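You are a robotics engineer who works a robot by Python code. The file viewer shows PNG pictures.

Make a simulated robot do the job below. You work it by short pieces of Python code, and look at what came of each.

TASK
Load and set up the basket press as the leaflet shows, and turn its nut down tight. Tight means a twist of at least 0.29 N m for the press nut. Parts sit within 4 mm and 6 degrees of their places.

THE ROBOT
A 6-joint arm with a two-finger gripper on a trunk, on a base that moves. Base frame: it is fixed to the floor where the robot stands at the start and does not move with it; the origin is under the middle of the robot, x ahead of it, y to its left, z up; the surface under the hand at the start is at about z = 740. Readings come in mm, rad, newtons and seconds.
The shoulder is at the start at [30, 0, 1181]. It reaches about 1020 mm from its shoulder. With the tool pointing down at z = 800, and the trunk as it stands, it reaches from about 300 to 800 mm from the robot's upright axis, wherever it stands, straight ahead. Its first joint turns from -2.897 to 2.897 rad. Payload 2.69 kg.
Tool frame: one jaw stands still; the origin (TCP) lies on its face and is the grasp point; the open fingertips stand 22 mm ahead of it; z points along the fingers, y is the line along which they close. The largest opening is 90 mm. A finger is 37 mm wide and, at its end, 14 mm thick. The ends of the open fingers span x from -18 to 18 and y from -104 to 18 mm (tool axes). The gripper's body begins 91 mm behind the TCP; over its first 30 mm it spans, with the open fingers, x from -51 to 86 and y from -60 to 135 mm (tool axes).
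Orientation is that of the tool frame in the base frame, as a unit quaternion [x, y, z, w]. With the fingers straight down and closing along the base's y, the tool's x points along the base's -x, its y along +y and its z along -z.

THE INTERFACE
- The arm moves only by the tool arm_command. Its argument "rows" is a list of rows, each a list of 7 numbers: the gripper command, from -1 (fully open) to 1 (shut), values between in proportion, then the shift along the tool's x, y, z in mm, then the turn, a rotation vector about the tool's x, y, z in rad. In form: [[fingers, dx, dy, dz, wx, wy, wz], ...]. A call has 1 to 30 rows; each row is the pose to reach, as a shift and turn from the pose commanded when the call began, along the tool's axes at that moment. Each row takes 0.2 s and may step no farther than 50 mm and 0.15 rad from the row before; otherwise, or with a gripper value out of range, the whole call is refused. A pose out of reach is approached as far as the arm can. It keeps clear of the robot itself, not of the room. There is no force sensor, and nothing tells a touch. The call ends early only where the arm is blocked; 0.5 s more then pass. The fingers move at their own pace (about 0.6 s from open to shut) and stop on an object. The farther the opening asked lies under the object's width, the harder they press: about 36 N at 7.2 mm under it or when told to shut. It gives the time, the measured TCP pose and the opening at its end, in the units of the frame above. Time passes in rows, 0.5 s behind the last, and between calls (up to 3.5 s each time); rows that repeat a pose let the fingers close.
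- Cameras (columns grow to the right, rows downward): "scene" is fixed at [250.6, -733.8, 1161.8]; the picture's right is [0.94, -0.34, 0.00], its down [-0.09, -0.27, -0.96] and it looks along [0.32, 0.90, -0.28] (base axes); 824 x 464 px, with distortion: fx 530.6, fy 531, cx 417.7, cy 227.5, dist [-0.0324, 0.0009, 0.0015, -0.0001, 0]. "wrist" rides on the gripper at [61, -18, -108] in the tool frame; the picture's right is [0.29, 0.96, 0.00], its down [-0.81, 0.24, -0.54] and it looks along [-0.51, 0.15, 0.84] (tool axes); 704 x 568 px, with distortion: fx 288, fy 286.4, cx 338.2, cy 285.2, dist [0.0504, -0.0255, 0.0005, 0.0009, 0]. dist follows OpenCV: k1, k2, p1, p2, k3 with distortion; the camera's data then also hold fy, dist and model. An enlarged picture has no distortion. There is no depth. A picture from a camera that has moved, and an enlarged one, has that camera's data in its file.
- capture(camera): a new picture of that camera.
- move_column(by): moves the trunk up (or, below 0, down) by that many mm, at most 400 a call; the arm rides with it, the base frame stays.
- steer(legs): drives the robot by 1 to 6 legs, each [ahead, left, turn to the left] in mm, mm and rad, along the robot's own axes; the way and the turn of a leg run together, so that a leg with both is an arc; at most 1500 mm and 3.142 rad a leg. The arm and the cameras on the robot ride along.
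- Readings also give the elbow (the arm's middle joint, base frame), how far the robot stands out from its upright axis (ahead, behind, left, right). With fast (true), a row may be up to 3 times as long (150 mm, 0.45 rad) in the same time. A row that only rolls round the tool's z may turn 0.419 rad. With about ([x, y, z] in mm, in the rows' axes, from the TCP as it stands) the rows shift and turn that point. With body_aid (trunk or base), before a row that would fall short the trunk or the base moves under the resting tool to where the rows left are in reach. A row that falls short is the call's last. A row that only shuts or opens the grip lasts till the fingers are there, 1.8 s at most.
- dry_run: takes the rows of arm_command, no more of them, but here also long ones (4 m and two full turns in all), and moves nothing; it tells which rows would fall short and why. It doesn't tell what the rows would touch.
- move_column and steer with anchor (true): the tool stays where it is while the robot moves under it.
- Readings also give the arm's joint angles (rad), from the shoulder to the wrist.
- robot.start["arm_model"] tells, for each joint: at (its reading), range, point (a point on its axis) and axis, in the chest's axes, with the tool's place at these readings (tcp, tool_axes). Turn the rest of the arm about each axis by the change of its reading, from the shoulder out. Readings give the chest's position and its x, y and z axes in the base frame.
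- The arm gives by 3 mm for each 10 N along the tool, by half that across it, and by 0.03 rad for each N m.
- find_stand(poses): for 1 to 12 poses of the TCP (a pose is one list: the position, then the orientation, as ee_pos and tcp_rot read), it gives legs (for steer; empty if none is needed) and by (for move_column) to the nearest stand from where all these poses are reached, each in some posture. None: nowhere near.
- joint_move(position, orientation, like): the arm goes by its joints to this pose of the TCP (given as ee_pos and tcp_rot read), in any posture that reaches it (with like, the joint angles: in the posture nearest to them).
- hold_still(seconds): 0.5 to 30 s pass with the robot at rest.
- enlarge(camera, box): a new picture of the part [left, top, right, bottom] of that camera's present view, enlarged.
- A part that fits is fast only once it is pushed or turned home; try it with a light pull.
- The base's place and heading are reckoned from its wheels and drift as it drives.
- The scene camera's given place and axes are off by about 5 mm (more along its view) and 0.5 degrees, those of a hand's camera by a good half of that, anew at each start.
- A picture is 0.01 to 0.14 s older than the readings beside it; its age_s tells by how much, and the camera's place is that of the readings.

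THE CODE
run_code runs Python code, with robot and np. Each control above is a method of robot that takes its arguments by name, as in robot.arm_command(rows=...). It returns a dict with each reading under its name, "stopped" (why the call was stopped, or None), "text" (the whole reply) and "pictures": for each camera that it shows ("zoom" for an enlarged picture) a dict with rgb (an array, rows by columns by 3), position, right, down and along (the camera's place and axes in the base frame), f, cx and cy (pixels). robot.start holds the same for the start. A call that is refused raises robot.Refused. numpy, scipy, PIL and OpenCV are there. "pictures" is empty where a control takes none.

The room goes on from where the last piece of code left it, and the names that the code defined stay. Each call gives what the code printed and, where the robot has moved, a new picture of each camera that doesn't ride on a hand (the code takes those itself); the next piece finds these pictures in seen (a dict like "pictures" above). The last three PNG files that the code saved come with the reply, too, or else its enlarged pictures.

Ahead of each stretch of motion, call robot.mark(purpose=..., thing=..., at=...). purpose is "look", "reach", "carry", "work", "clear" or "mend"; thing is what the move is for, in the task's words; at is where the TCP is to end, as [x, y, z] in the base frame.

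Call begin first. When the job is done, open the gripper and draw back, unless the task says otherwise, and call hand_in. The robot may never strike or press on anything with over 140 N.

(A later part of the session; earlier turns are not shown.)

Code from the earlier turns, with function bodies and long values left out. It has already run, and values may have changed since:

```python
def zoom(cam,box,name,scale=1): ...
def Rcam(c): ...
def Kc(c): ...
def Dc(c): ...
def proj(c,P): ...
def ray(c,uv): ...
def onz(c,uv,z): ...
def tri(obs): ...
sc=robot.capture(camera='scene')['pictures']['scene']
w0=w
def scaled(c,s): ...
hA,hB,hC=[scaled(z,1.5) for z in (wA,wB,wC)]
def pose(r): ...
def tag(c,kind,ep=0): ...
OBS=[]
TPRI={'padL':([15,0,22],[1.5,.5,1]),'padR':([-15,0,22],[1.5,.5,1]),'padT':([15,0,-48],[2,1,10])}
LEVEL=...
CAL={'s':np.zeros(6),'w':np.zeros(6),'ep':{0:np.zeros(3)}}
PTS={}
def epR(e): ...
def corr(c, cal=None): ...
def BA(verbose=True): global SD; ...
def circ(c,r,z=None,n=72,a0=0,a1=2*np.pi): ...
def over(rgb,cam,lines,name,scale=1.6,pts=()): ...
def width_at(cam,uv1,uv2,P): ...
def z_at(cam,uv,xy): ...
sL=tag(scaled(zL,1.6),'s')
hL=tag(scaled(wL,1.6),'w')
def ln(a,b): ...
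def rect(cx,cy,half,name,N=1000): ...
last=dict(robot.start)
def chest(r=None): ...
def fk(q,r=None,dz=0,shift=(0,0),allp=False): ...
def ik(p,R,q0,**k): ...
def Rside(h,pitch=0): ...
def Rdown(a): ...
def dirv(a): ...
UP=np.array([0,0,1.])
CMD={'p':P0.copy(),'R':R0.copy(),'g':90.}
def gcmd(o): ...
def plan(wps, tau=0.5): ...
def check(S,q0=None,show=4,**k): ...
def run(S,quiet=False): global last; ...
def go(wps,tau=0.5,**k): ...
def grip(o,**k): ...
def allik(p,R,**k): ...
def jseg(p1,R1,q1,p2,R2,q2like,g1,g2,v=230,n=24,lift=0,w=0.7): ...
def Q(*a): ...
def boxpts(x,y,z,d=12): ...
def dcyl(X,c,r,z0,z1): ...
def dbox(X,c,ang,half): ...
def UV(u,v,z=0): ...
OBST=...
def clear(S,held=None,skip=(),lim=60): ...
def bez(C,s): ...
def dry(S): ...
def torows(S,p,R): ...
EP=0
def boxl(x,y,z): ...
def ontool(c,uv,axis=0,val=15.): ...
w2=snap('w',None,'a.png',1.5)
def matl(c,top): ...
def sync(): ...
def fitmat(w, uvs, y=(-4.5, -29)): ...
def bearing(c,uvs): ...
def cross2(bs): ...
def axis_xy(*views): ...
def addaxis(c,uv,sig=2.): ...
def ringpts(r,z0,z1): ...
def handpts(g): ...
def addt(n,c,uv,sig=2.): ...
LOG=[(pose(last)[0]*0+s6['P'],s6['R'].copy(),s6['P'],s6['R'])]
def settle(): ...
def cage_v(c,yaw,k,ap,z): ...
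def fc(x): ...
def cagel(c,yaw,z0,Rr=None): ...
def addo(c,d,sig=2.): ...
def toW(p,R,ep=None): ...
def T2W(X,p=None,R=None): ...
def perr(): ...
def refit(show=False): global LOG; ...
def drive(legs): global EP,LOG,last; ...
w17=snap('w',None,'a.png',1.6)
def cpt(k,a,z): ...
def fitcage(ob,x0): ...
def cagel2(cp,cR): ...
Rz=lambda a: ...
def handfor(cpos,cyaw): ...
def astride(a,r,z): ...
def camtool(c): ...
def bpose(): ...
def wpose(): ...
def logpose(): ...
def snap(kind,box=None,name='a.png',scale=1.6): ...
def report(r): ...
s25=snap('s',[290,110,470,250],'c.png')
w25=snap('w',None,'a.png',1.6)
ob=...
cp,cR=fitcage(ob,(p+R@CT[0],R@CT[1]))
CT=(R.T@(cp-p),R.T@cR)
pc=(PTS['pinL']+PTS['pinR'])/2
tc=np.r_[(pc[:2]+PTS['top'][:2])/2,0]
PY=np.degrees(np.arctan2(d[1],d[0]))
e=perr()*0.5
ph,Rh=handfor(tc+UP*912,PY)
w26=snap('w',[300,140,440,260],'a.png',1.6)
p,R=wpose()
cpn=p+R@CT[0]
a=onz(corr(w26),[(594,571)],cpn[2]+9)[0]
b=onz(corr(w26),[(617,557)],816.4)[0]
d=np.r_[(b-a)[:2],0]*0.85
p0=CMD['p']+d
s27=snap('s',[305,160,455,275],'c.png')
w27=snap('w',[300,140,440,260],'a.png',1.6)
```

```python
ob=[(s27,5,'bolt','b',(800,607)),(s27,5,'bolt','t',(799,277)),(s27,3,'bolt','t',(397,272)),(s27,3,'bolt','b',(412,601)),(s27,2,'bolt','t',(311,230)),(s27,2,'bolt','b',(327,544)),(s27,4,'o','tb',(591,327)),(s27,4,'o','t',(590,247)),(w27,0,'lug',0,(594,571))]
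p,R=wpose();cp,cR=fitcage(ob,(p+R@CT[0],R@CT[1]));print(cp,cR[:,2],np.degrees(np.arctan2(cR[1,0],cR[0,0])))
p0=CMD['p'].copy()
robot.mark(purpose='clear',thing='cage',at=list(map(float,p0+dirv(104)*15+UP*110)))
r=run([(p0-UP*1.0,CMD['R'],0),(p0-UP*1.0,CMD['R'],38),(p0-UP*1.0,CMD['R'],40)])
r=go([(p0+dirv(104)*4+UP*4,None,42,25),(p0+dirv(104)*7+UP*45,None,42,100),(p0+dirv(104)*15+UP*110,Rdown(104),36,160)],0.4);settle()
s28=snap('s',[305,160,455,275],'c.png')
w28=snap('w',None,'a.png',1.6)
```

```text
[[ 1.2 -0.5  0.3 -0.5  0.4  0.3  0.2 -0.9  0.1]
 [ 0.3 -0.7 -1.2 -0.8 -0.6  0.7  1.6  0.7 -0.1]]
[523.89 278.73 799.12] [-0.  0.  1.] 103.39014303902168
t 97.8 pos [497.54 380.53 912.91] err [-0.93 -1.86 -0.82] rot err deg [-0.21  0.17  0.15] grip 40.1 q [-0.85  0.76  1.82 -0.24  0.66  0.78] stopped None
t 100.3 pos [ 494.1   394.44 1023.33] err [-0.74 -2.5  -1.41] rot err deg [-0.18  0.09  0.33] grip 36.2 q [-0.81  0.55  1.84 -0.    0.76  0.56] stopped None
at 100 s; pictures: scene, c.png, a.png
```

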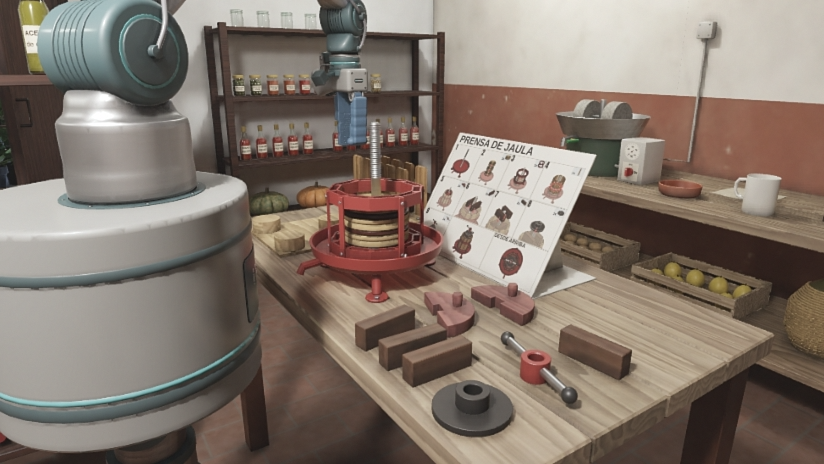

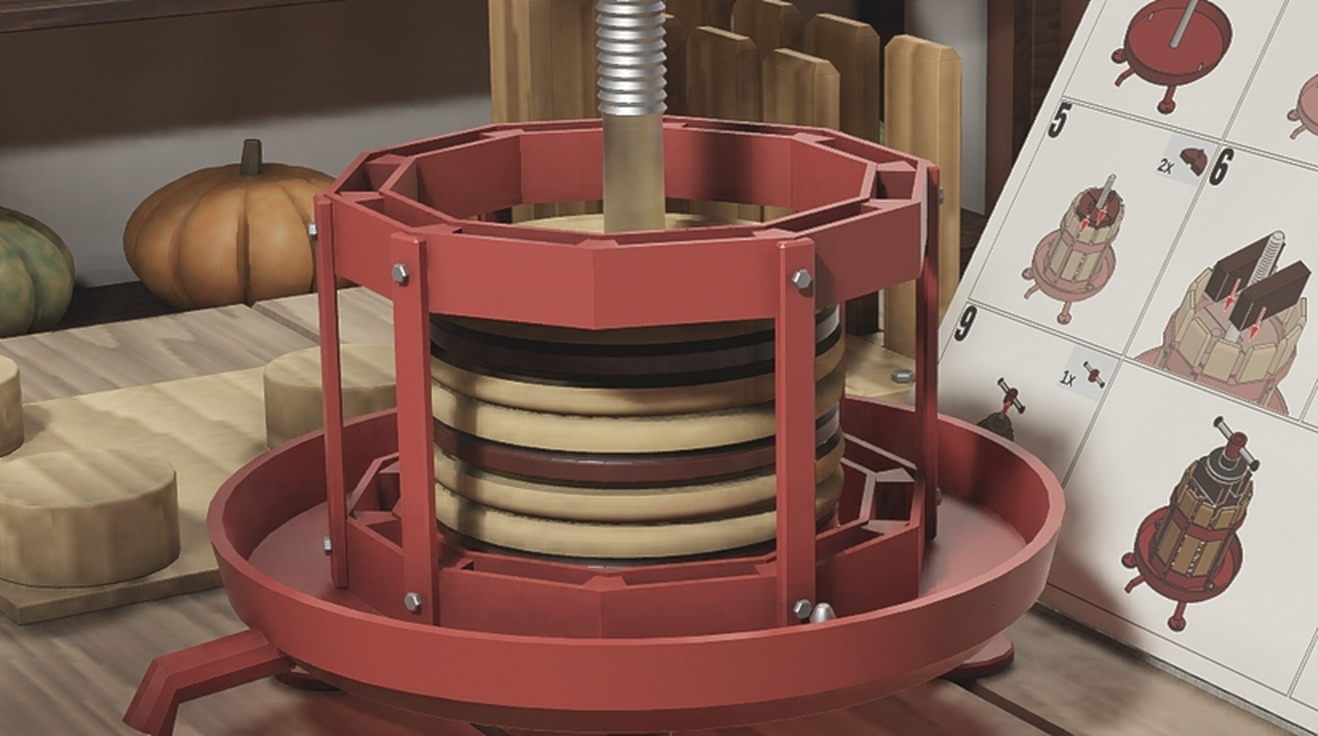

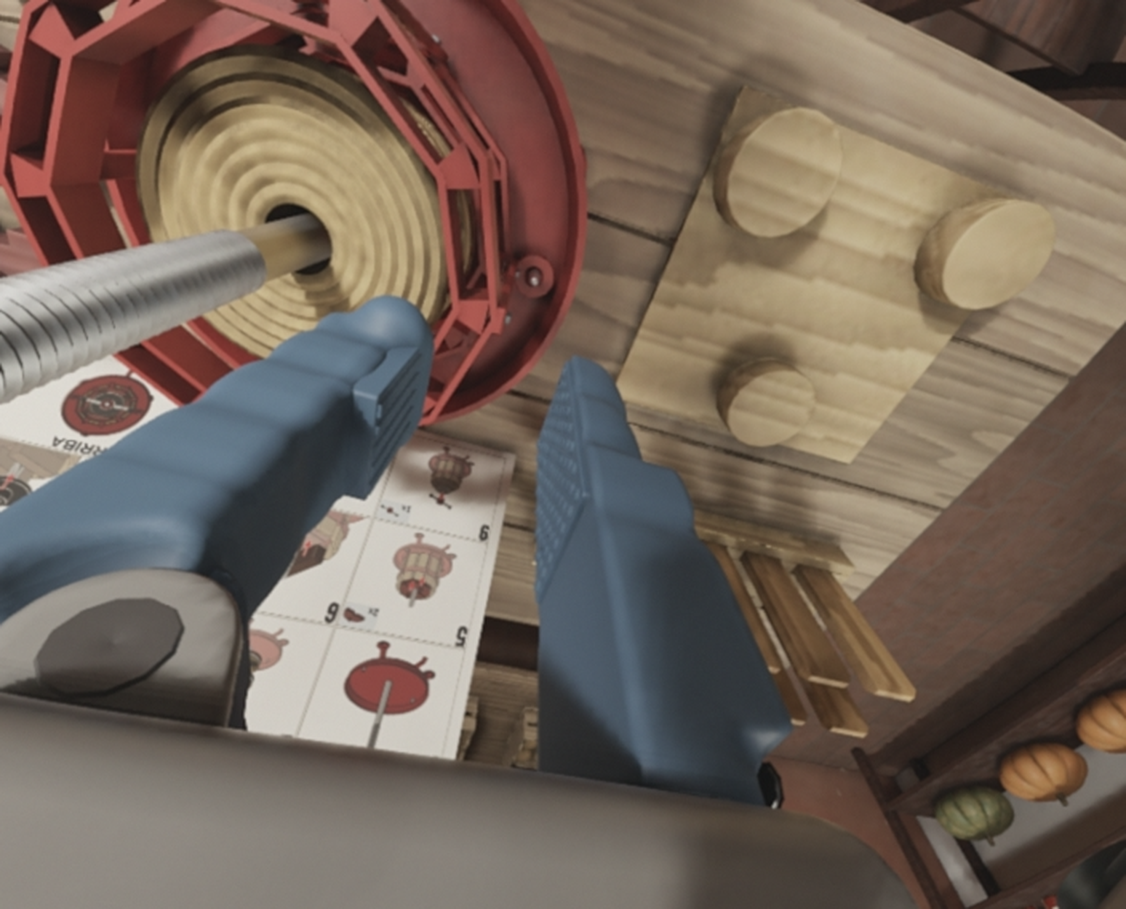

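```python
def uvz(P): P=np.array(P);return np.array([P@dirv(14),P@dirv(104),P[2]])
addo(w28,{'pinL':(534,277),'boardc':(744,86),'F5':(893,696)},2)
addo(sL,{'lfTL':(446,22),'lfTR':(1022,115),'lfBR':(750,725)})
addo(w2,{'lfTL':(654,183)});addo(w0,{'lfTL':(523,461),'lfTR':(277,453)},1.5);addo(hL,{'lfBR':(402,104)});addo(w17,{'lfTR':(301,736)},30)
BA(False)
for n in['lfTL','lfTR','lfBR','F1','F2','F5','R1','R2','R3','R4','rackc','rackbolt']: print(n,uvz(PTS[n]),SD[n])
print('lfBL',uvz(onz(corr(w28),[(515,455)],742)[0]))
print('leg',uvz(onz(corr(sc),[(257,447)],0)[0]))
ob=[(s28,5,'bolt','b',(802,608)),(s28,5,'bolt','t',(801,279)),(s28,3,'bolt','t',(400,273)),(s28,3,'bolt','b',(414,602)),(s28,2,'bolt','t',(313,231)),(s28,2,'bolt','b',(328,545)),(s28,4,'o','tb',(594,328)),(s28,4,'o','t',(593,248)),(s28,0,'i','tb',(521,205)),(s28,8,'i','tb',(787,206)),
(w28,0,'lug',0,(535,275)),(w28,4,'i','t',(74,58)),(w28,5,'i','t',(52,191)),(w28,1,'i','t',(434,176)),(w28,2,'i','t',(333,33)),(w28,0,'i','t',(451,309))]
cp,cR=fitcage(ob,(cp,cR));print(cp,cR[:,2],np.degrees(np.arctan2(cR[1,0],cR[0,0])))
```

```text
pinL [2.7 4.1]; boardc [-0.1 -0.7]; F5 [ 1.8 -1.8]; 





lfTL [ 905.6   289.67 1003.76] [1.53 2.01 1.13]
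lfTR [ 904.51 -128.91 1004.11] [2.42 2.72 1.1 ]
lfBR [ 756.87 -130.26  743.5 ] [0.88 0.61 1.07]
F1 [788.82 381.67 908.52] [0.77 1.46 0.78]
F2 [788.42 444.18 908.43] [0.79 1.64 0.79]
F5 [788.25 630.25 908.45] [0.94 2.34 0.81]
R1 [849.07 383.06 908.42] [0.9  1.54 0.79]
R2 [848.34 443.73 908.49] [0.9  1.7  0.79]
R3 [847.81 506.25 908.55] [0.97 1.93 0.8 ]
R4 [848.6  569.39 908.49] [0.92 2.09 0.81]
rackc [768.76 671.79 771.84] [0.92 3.06 1.53]
rackbolt [817.8  351.51 775.82] [1.54 3.15 1.66]
lfBL [757.5  288.39 742.  ]
leg [418.43 676.63   0.  ]
[[ 1.9  1.7  0.6 -0.4 -0.8 -0.9  1.6  0.8  0.   2.6  0.7 -0.7 -0.5  3.6  3.2  2.5]
 [ 0.3 -1.2 -1.1 -0.8 -1.1  0.3  2.1  1.2 -1.7  1.   0.1 -5.4 -8.2 -1.1  5.5 -3.6]]
[523.67 278.96 799.01] [ 0. -0.  1.] 104.07654361430622
at 100 s; pictures: none, as the robot has not moved
```

```python
OBST['leaflet']=lambda X:min(dbox(X,UV(757+148*(i+.5)/10+30,80,743+261*(i+.5)/10),14,[38,210,13.1]) for i in range(10))
for k in('pedm1','pedm2','pedm3','board'): OBST.pop(k,None)
CAGE=(cp.copy(),cR.copy())
OBST['cage']=lambda X:dcyl(X,CAGE[0],101,799,929)
robot.mark(purpose='reach',thing='first stave',at=list(map(float,UV(783,382,896))))
def drive(legs,anchor=False):
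    global last,EP,LOG
    p0,R0_=bpose();a=chest();r=robot.steer(legs=legs,anchor=anchor);last=r;print(r['text']);b=chest()
    CAL['ep'][EP+1]=CAL['ep'][EP].copy();EP+=1
    p,R=wpose();CMD['p']=p.copy();CMD['R']=R.copy();LOG=[];logpose();return r
r=drive([[-80,405,0]],True)
w29=snap('w',None,'a.png',1.6)
s29=snap('s',[280,20,420,160],'c.png')
```

```text
time: 109.2
ee_pos: [493.0, 394.9, 1023.6]
tcp_rot: [-0.123, 0.992, 0.0, -0.001]
grip_width: 36.2
joint angles: [0.044, 0.391, 0.0, 2.119, -0.003, 0.63, -0.291]
elbow: [240.1, 408.2, 1541.2]
trunk travel left (down, up): [-250.0, 290.0]
robot x, y, heading: [18.3, 416.7, -0.005]
stands out: [528.0, 270.0, 270.0, 270.0]
chest position: [20.4, 417.0, 1181.1]
chest axes: [[1.0, -0.0044, -0.0026], [0.0044, 1.0, 0.0002], [0.0026, -0.0002, 1.0]]
at 109 s; pictures: scene, a.png, c.png
```

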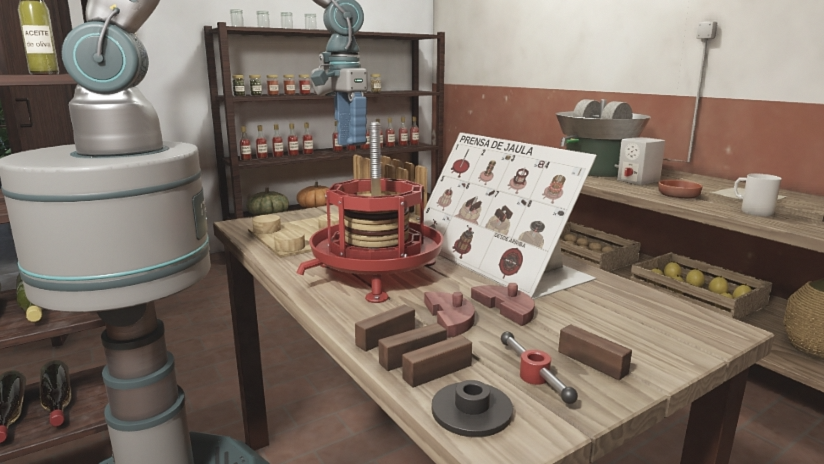

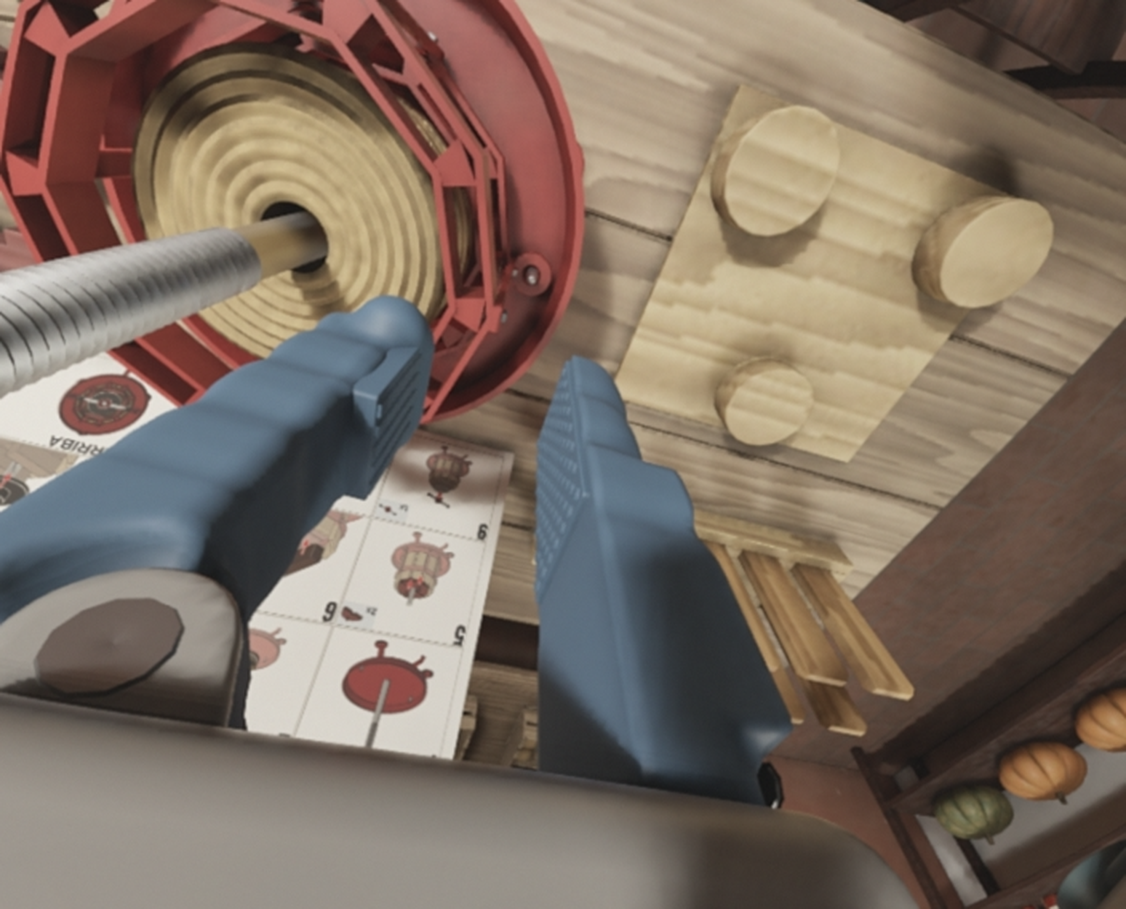

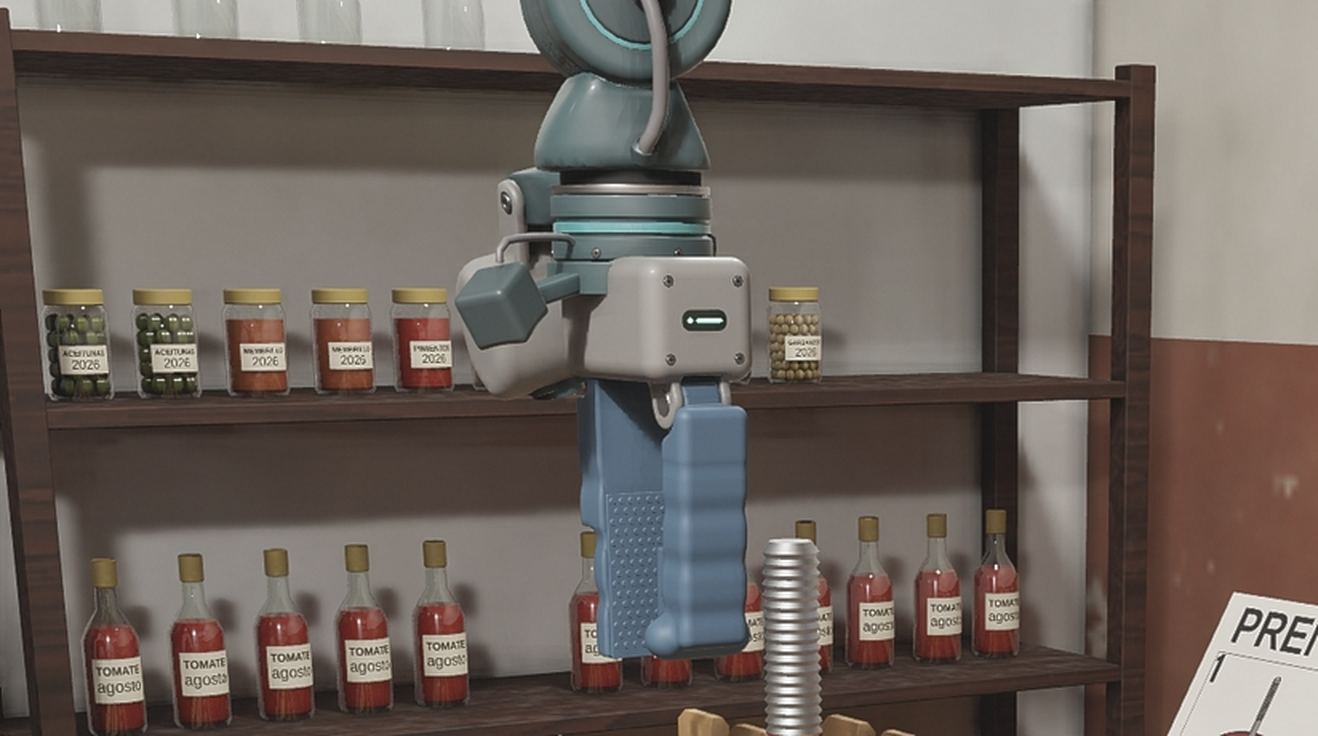

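```python
addo(w29,{'pinL':(531,275),'boardc':(740,85),'F5':(889,694)},2)
addo(w28,{'bd2':(851,463),'bd3':(617,385),'lfBL':(515,455)});addo(w29,{'bd2':(847,461),'bd3':(614,384),'lfBL':(513,453)});addo(w25,{'bd2':(930,504),'bd3':(673,411)});addo(hC,{'bd3':(440,452)})
LEVEL.append(['boardc','bd2','bd3']);PTS['lfBL']=UV(757,288,743);PTS['bd2']=onz(corr(w28),[(851,463)],749)[0];LEVEL.append(['lfBL','lfBR'])
addt('padL',s29,(609,657),2);addt('padT',s29,(606,492),2)
BA();refit(True)
OBST['rack']=lambda X:min([dbox(X,UV(u,v,824),14,[6,20.3,84.5]) for u,v in RACK.values()]+[dbox(X,UV(818,506,756),14,[50,170,17])])
RACK={('F' if i<5 else 'R')+str(i%5+1):(788.4 if i<5 else 848.4,382+62.1*(i%5)) for i in range(10)}
hov=UV(788.4-10.5,382,950)
C=[CMD['p'],CMD['p']+np.array([40,110,30]),hov+UP*90,hov]
W=[(bez(C,s),Rdown(104+90*min(1,s*1.15)),36-12*s,220) for s in np.linspace(0,1,21)[1:]]
S=plan(W);check(S,show=4);clear(S)
r=run(S);settle()
w30=snap('w',None,'a.png',1.6)
s30=snap('s',[335,120,475,210],'c.png')
```

```text
pinL [4.5 4. ]; boardc [ 3.4 -1.6]; F5 [ 7.  -1.7]; 




scene [ 0.54 -0.05  0.19] [ 0.88  0.65 -9.  ] sd [0.04 0.03 0.03] [0.62 0.73 0.58]
wrist [-0.04  0.05  0.  ] [-2.2   2.09 -1.81] sd [0.04 0.04 0.03] [0.41 0.37 0.41]
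ep 1 [0.84 0.37] 0.0018698337131870051 [0.28 0.69] 0.055752135394116456
ep 2 [0.49 1.58] 0.20437673086821198 [1.73 2.04] 0.20378622799775967
rms 0.7092134182490638 0.9035492447575838
  big boardc w (593, 102) [7.01 0.69]
  big lfTR w (301, 736) [-101.91  117.26]
  big bd3 w (617, 385) [-3.16  5.91]
  big bd3 w (614, 384) [-4.09  6.08]
  big bd3 w (440, 452) [ 4.57 -6.55]
  big hinge s (212, 569) [5.78 2.04]
refit [-0.   0.   0.2] [-1.76  2.94  0.  ] now err [0. 0. 0.] [ 0.  0. -0.]
0 [ 495.  402. 1024.] [ 0.03  0.4   2.11 -0.    0.64 -0.31] err 0.0 elbow [ 241.  410. 1540.] wrist [ 495.  402. 1262.]
4 [ 537.  469. 1037.] [-0.11  0.45  1.96 -0.    0.73 -0.59] err 0.0 elbow [ 260.  439. 1529.] wrist [ 537.  469. 1275.]
8 [ 598.  523. 1029.] [-0.2   0.6   1.73 -0.    0.82 -1.  ] err 0.0 elbow [ 304.  466. 1495.] wrist [ 598.  523. 1267.]
12 [648. 552. 994.] [-0.23  0.76  1.53 -0.    0.85 -1.46] err 0.0 elbow [ 348.  484. 1449.] wrist [ 648.  552. 1232.]
15 [662. 559. 950.] [-0.23  0.86  1.47 -0.    0.81 -1.59] err 0.0 elbow [ 372.  491. 1417.] wrist [ 662.  559. 1188.]
rows 16 worst 0.0 max joint step 0.12
{'spindle': (43.5, 0), 'rack': (20.0, 15)}
t 112.9 pos [662.67 559.42 949.77] err [ 0.29  0.58 -0.23] rot err deg [0.16 0.15 0.24] grip 24.9 q [-0.23  0.85  1.48  0.    0.81 -1.6 ] stopped None
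at 113 s; pictures: scene, a.png, c.png
```

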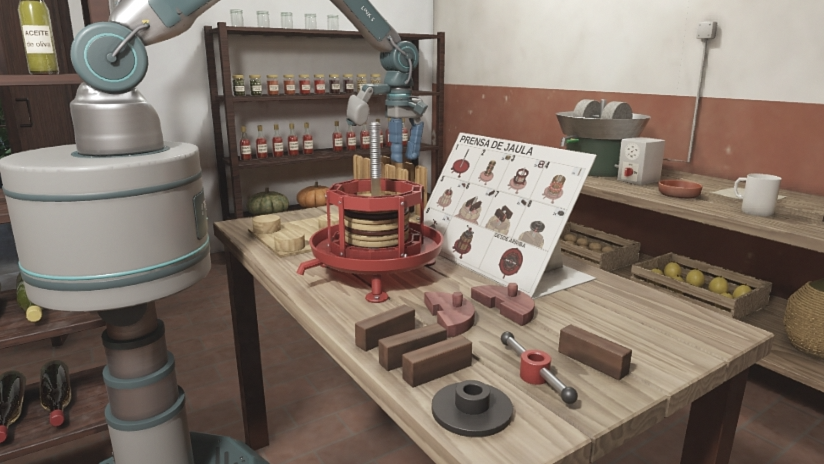

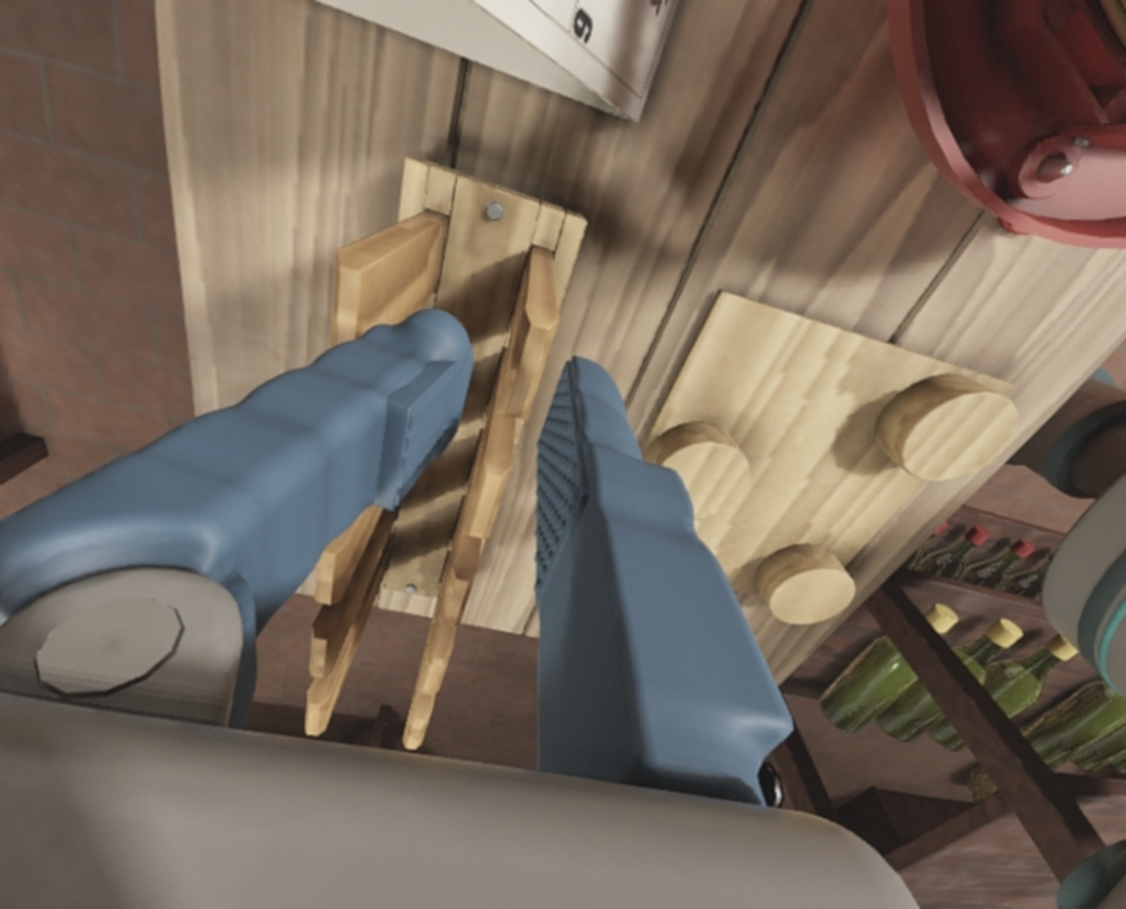

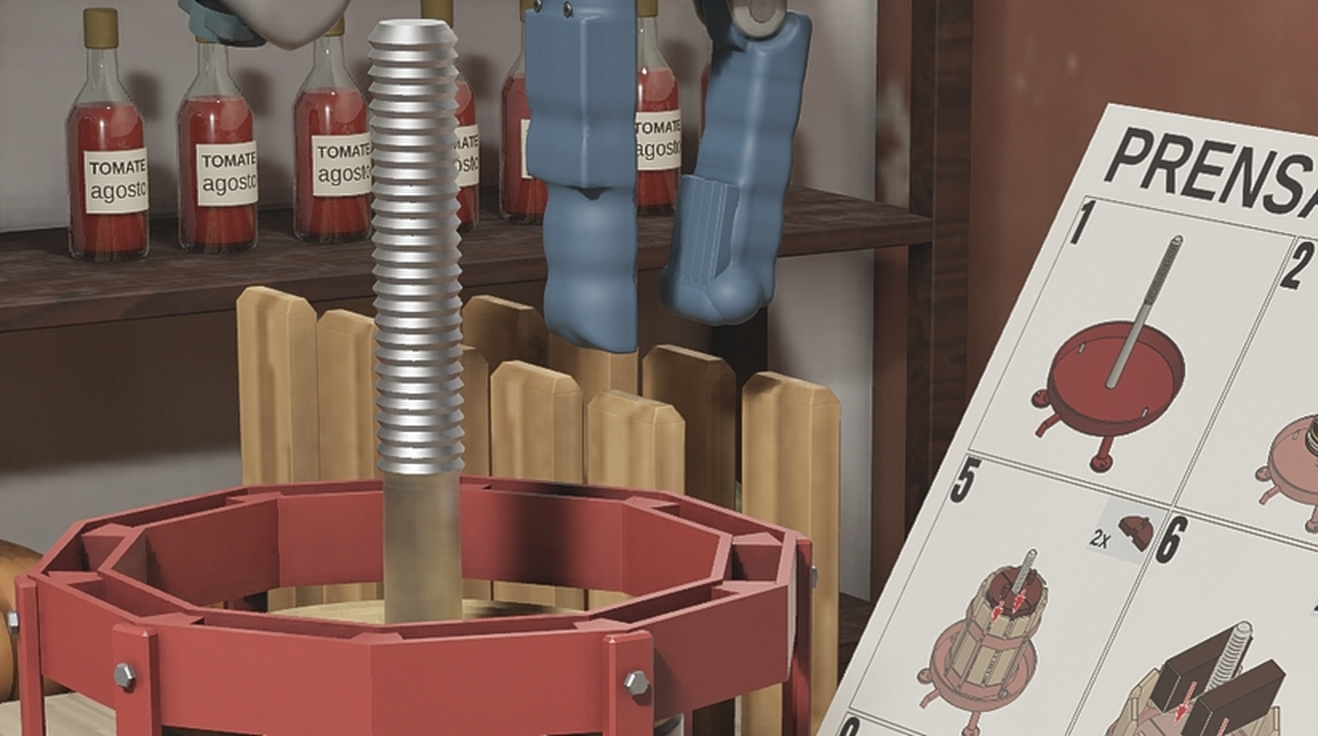

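```python
OBS[:]=[o for o in OBS if not((o[0]=='lfTR' and o[1] is w17) or (o[0]=='bd3' and (o[1] is w28 or o[1] is w29 or o[1] is hC)) or (o[0]=='boardc' and o[1] is hC))]
addo(w30,{'rackbolt':(493,211),'pinL':(1062,169),'lfBL':(637,122),'bd3':(721,292)},2)
addt('padL',s30,(636,350),2);addt('fs1',s30,(567,8));addt('fs2',s30,(538,3),3)
BA();refit(True)
SW,STH,SL=40.5,12.,168.
def stavel(top,R):
    # stave frame: x width, y thickness, z down from the top
    a,b=SW/2,STH/2
    def rc(a,b,z): return np.array([(a,b,z),(a,-b,z),(-a,-b,z),(-a,b,z),(a,b,z)])
    L=[rc(a-5,b-3.5,0),rc(a,b,6),rc(a,b,SL-6),rc(a-5,b-3.5,SL)]+[np.array([(sx*a,sy*b,6),(sx*a,sy*b,SL-6)]) for sx,sy in((1,1),(1,-1))]
    return [top+l@R.T for l in L]
w30a=snap('w',[180,100,400,480],'a.png',1.6)
L=[(l,i%5) for i,(u,v) in enumerate(RACK.values()) for l in stavel(UV(u,v,908.5),Rdown(194))[:2]]+[(l,0) for k in('F1','R1') for l in stavel(UV(*RACK[k],908.5),Rdown(194))[4:]]
w30b=snap('w',[190,120,380,290],'b.png',1.6)
over(w30a['img'],w30a,L,'a.png',1);over(w30b['img'],w30b,L,'b.png',1);over(s30['img'],s30,L,'c.png',1)
```

```text
rackbolt [-0.6 -1.3]; pinL [ 6.3 -3.4]; lfBL [-1.2 -5.9]; bd3 [ 8.3 -1.2]; 
scene [ 0.51 -0.05  0.19] [ 0.79  1.07 -8.88] sd [0.03 0.03 0.03] [0.62 0.6  0.57]
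wrist [-0.03  0.08 -0.  ] [-1.84  2.09 -1.89] sd [0.04 0.04 0.03] [0.4  0.37 0.39]
ep 1 [0.84 0.47] -0.0018935822666079764 [0.27 0.68] 0.05485750585712774
ep 2 [-0.87  1.61] 0.08116405534982121 [1.47 1.68] 0.15615929818163243
rms 0.5589270537761586 0.8597068943481228
  big pinL w (531, 275) [0.63 5.54]
  big hinge s (212, 569) [5.94 1.86]
refit [-0.    0.   -0.12] [-0.34 -1.21  0.  ] now err [ 0.34  0.09 -0.11] [0.09 0.07 0.14]
at 113 s; pictures: a.png, b.png, c.png
```

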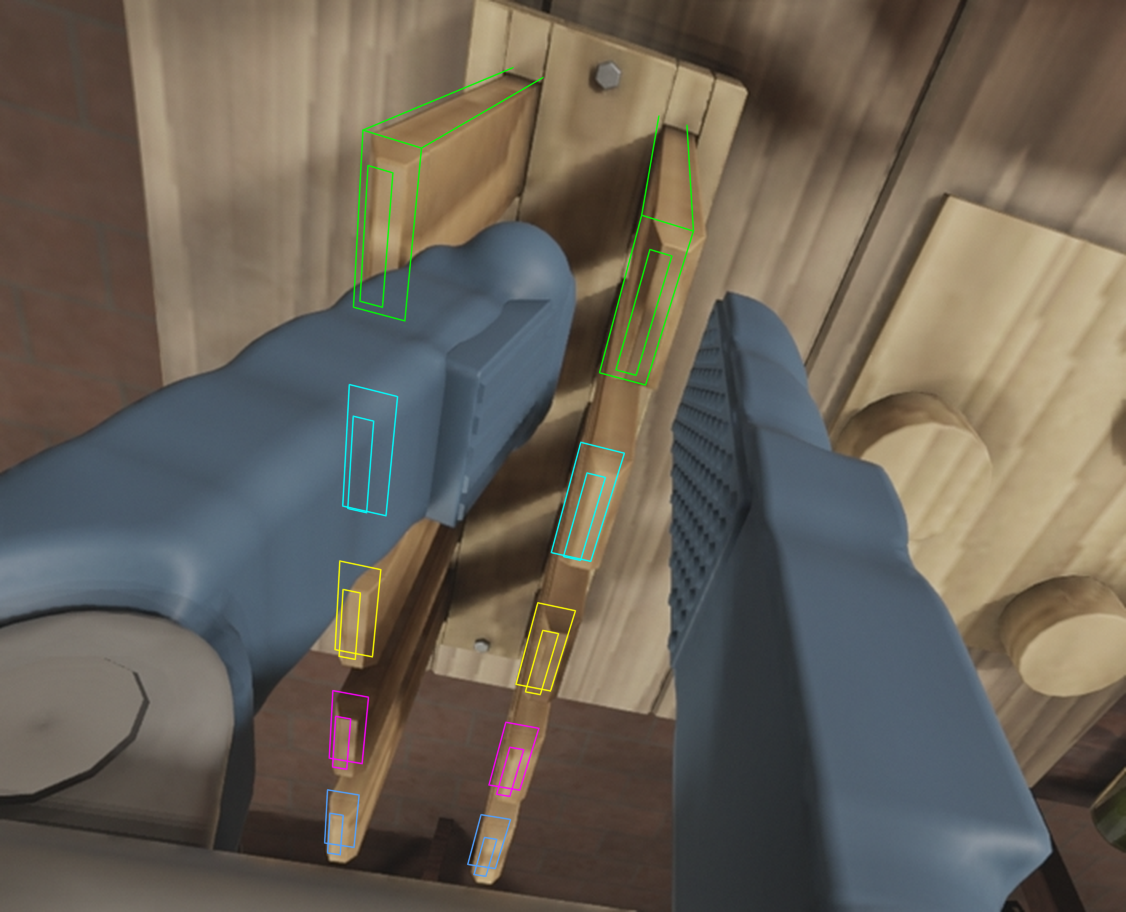

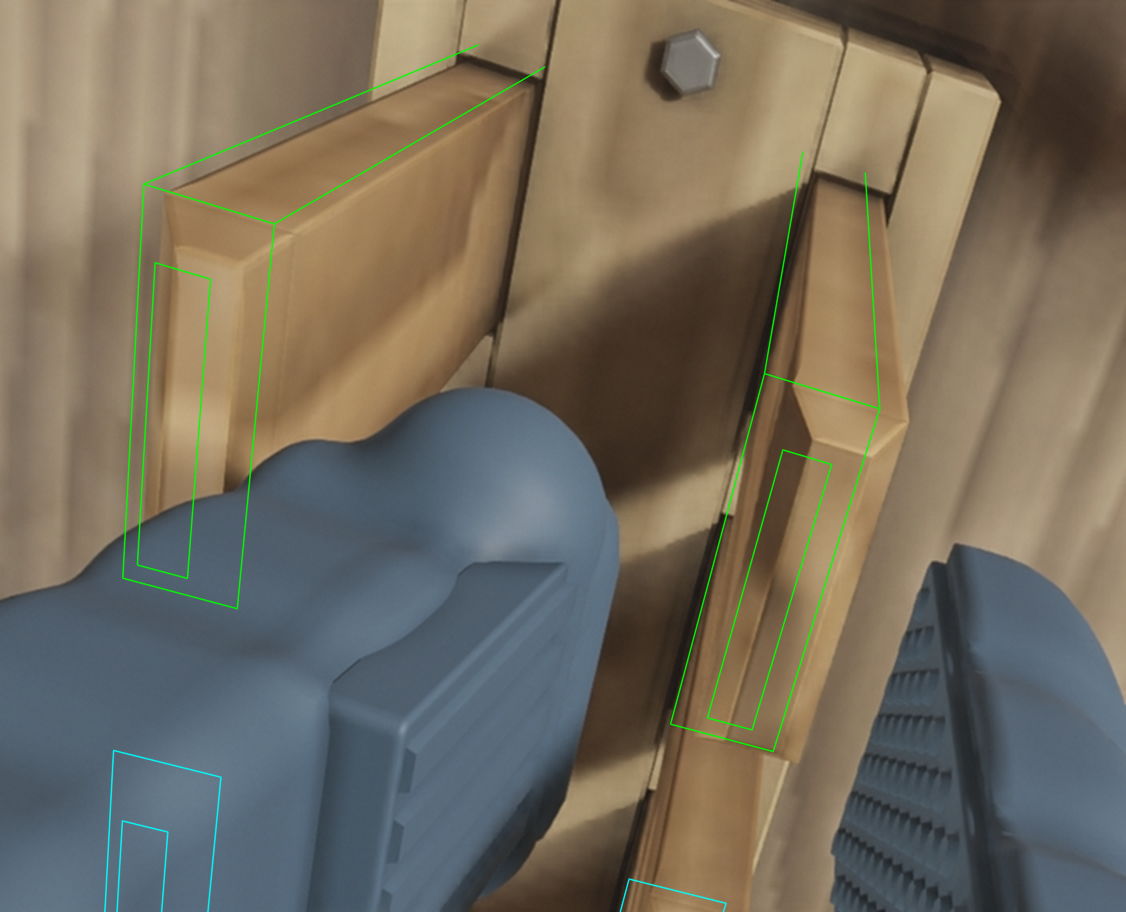

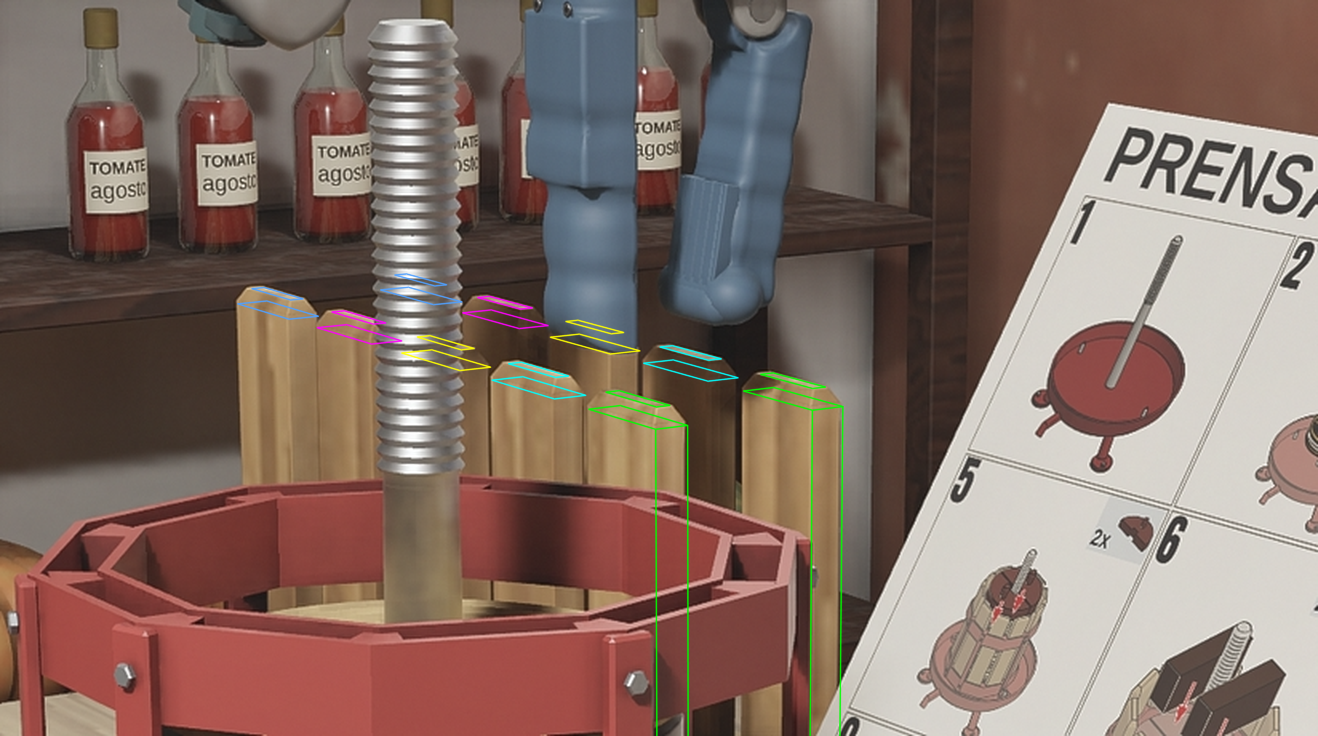

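```python
s30b=snap('s',[388,150,432,176],'c.png')
over(s30b['img'],s30b,L,'b.png',1,pts=list(T2W([[15.2,0,21.8]])))
print(onz(corr(w30b),[(812,440),(872,457),(178,245),(243,264)],908.5)@np.c_[dirv(14),dirv(104),UP])
print(onz(corr(w30b),[(793,385),(907,420),(163,192),(293,232),(798,762)],902.5)@np.c_[dirv(14),dirv(104),UP])
print(onz(corr(w30b),[(817,172),(892,197),(458,53),(540,80),(1002,97)],772)@np.c_[dirv(14),dirv(104),UP])
print(uvz(wpose()[0]))
```

```text
[[788.37 365.02 908.5 ]
 [782.26 364.93 908.5 ]
 [848.94 364.6  908.5 ]
 [843.09 364.55 908.5 ]]
[[791.33 362.04 902.5 ]
 [779.37 362.06 902.5 ]
 [852.61 361.97 902.5 ]
 [840.59 362.   902.5 ]
 [779.26 402.77 902.5 ]]
[[791.45 360.76 772.  ]
 [778.05 360.82 772.  ]
 [852.74 360.59 772.  ]
 [839.14 360.6  772.  ]
 [765.24 340.91 772.  ]]
[777.82 381.18 949.77]
at 113 s; pictures: c.png, b.png
```

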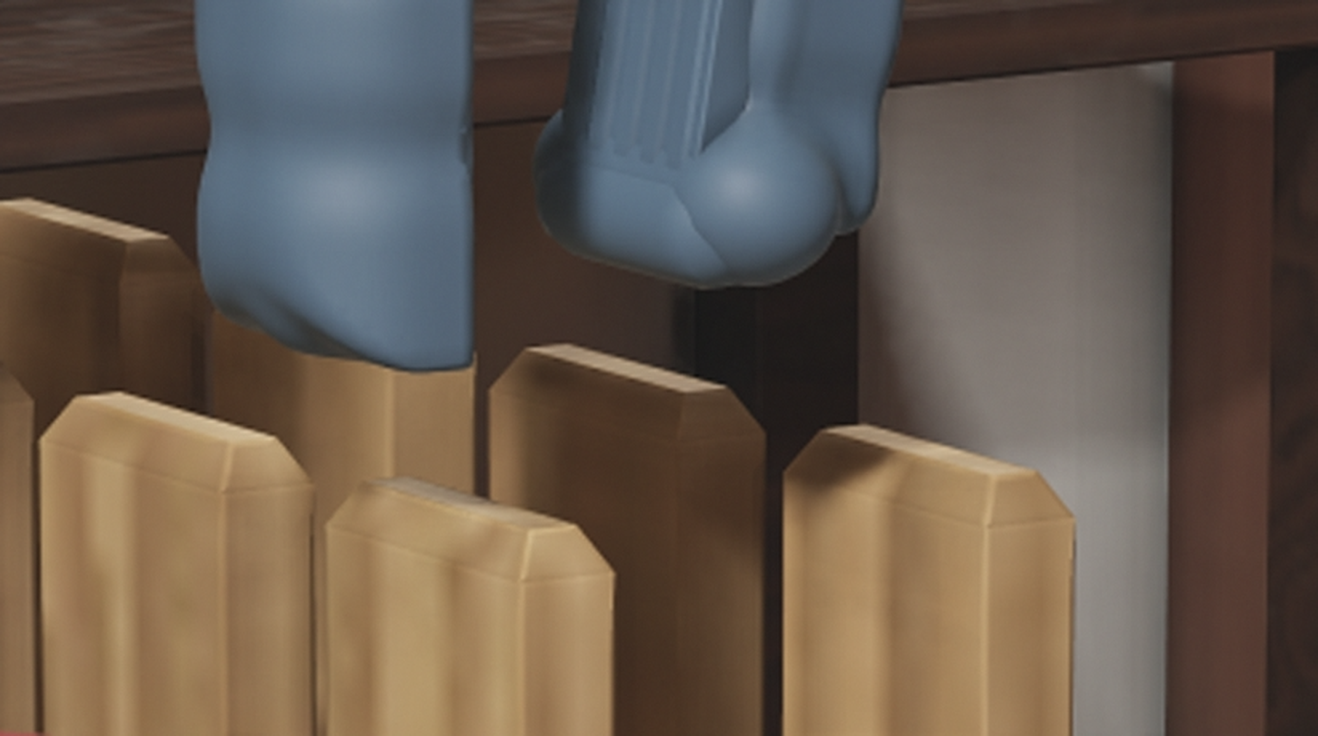

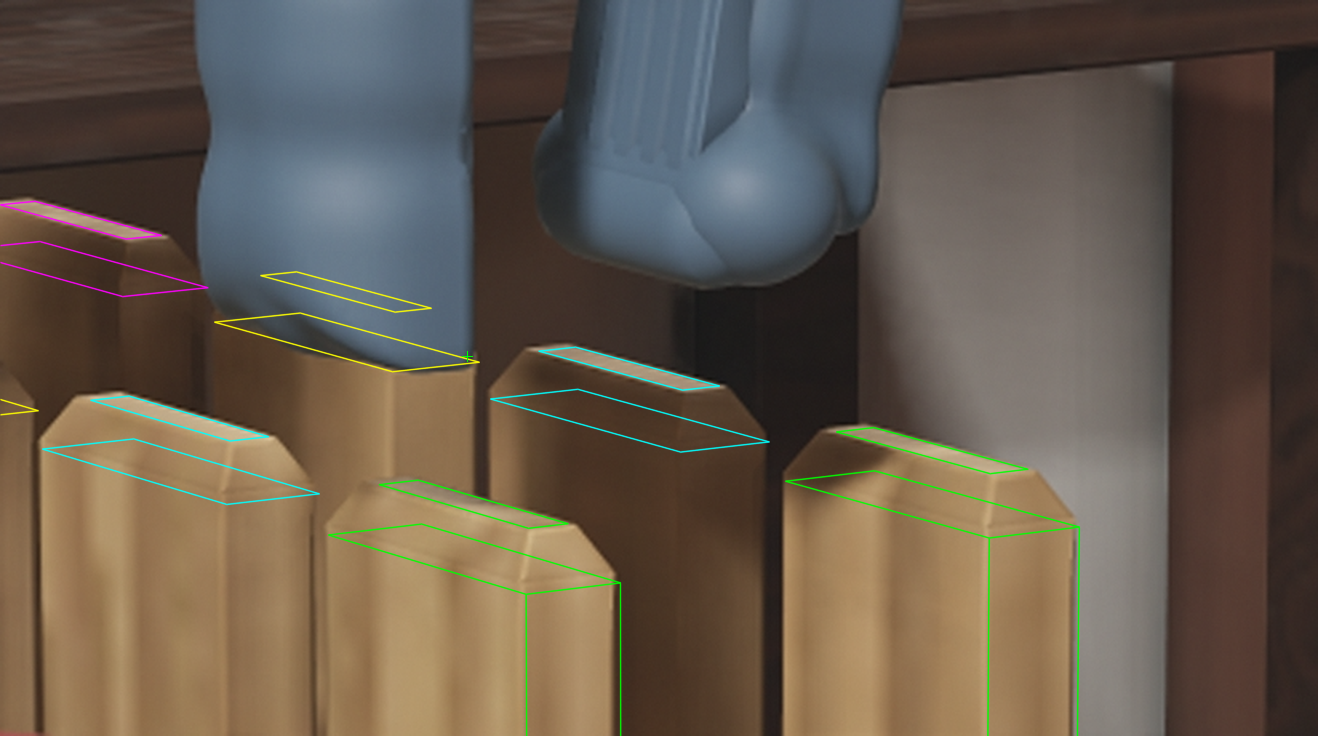

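```python
wp=snap('w',[320,210,400,380],'a.png',1.6)
over(wp['img'],wp,[T2W([[15.2,0,21.8],[15.2,0,-44],[-15.2,0,-44],[-15.2,0,21.8],[15.2,0,21.8]])],'a.png',1)
print(ontool(w30b,[(933,563)],0,15.2),ontool(w30b,[(933,563)],2,21.8),PTS['padL'],PTS['padT'],PTS['padR'])
```

```text
[[15.2   1.21 19.68]] [[14.47  1.56 21.8 ]] [15.48  0.06 21.78] [ 14.72   0.16 -45.01] [-15.14  -0.01  21.67]
at 113 s; pictures: a.png
```

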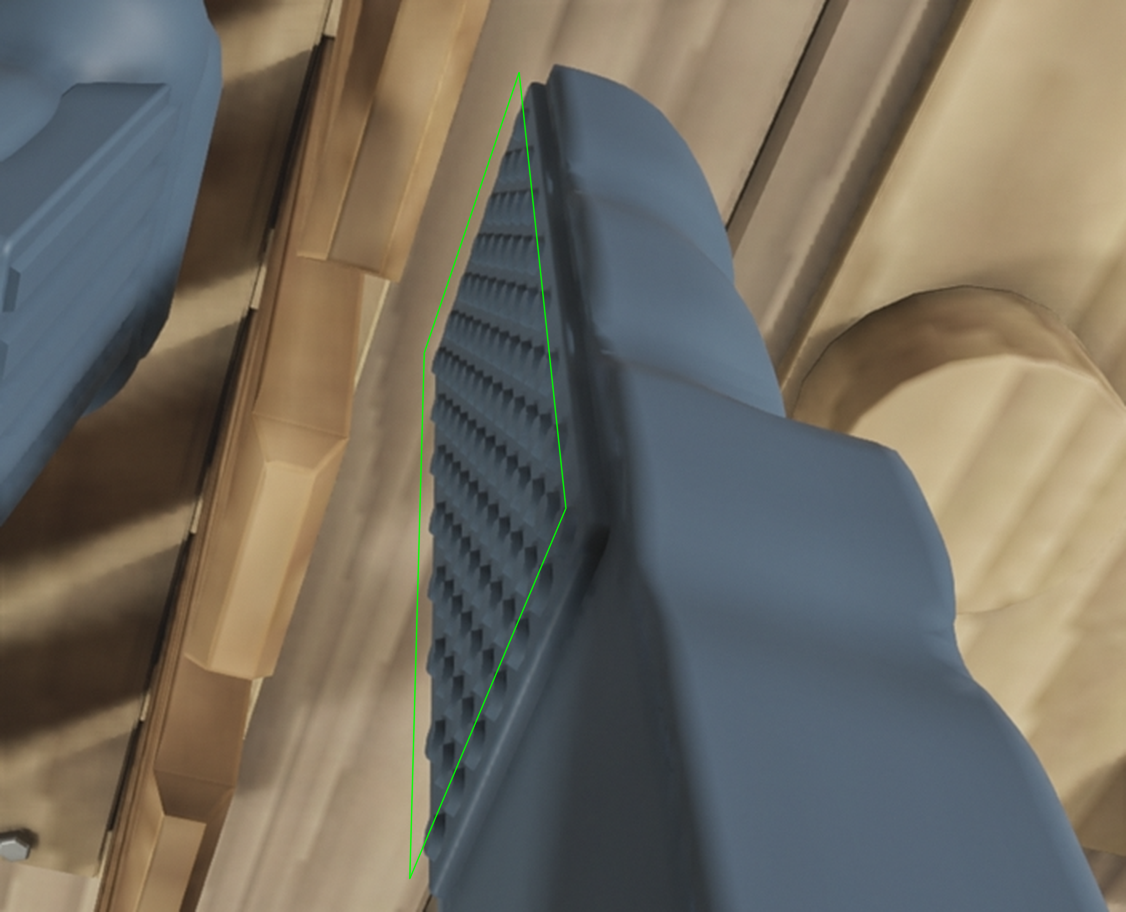

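```python
TPRI['padL']=([15,.4,22],[.7,.4,.5]);TPRI['padR']=([-15,.4,22],[.7,.4,.5]);TPRI['padT']=([15,.4,-44.5],[.7,.4,2]);TPRI['padT2']=([-15,.4,-44.5],[.7,.4,2])
addt('padL',wp,(530,84),3);addt('padT',wp,(590,533),4);addt('padT2',wp,(434,897),4);addt('padL',s30b,(470,366),8)
addo(w30b,{'F1a':(872,457),'F1b':(812,440),'R1a':(243,264),'R1b':(178,245)},6);addo(s30b,{'F1a':(527,532),'F1b':(574,523),'R1a':(994,476),'R1b':(1036,469)},4)
LEVEL[5]+=['F1a','F1b','R1a','R1b']
BA();refit(True)
for n in['F1a','F1b','R1a','R1b','F1','F2','F5','R1','R2','R3','R4','top','pinL','pinR']: print(n,uvz(PTS[n]))
print(PTS['padL'],PTS['padT'],PTS['padT2'],uvz(wpose()[0]))
print(onz(corr(w30b),[(812,440),(872,457),(178,245),(243,264)],908.5)@np.c_[dirv(14),dirv(104),UP])
```

```text
scene [ 0.48 -0.05  0.21] [ 0.85  1.56 -9.08] sd [0.03 0.03 0.03] [0.59 0.54 0.53]
wrist [ 0.02  0.02 -0.02] [-2.56  1.59 -2.04] sd [0.03 0.03 0.03] [0.26 0.28 0.36]
ep 1 [0.86 0.99] -0.03927415713939229 [0.27 0.65] 0.05233525547345064
ep 2 [-1.86  3.05] -0.07291595755518254 [1.39 1.55] 0.140692149494487
rms 0.5658975485630083 0.8890202845306995
  big ax0 w (12, 333) [-1.41  7.8 ]
  big pinL w (531, 275) [0.92 5.84]
  big hinge s (212, 569) [6.08 1.88]
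refit [-0.    0.   -0.15] [ 0.29 -0.13 -0.  ] now err [ 0.34  0.08 -0.11] [0.09 0.07 0.14]
F1a [783.61 363.78 909.11]
F1b [789.71 363.93 909.21]
R1a [843.98 363.4  909.15]
R1b [849.72 363.5  909.2 ]
F1 [788.54 381.43 909.19]
F2 [788.17 444.   909.11]
F5 [788.09 629.64 909.18]
R1 [848.83 382.9  909.1 ]
R2 [848.15 443.64 909.17]
R3 [847.66 506.24 909.24]
R4 [848.51 569.48 909.17]
top [ 576.48  145.13 1058.67]
pinL [576.81 257.23 816.51]
pinR [577.33  33.88 816.46]
[15.14  0.51 21.8 ] [ 14.85   0.66 -44.95] [-14.79   0.74 -45.18] [778.23 380.72 949.77]
[[789.36 364.31 908.5 ]
 [783.25 364.23 908.5 ]
 [849.86 363.72 908.5 ]
 [844.03 363.69 908.5 ]]
at 113 s; pictures: none, as the robot has not moved
```

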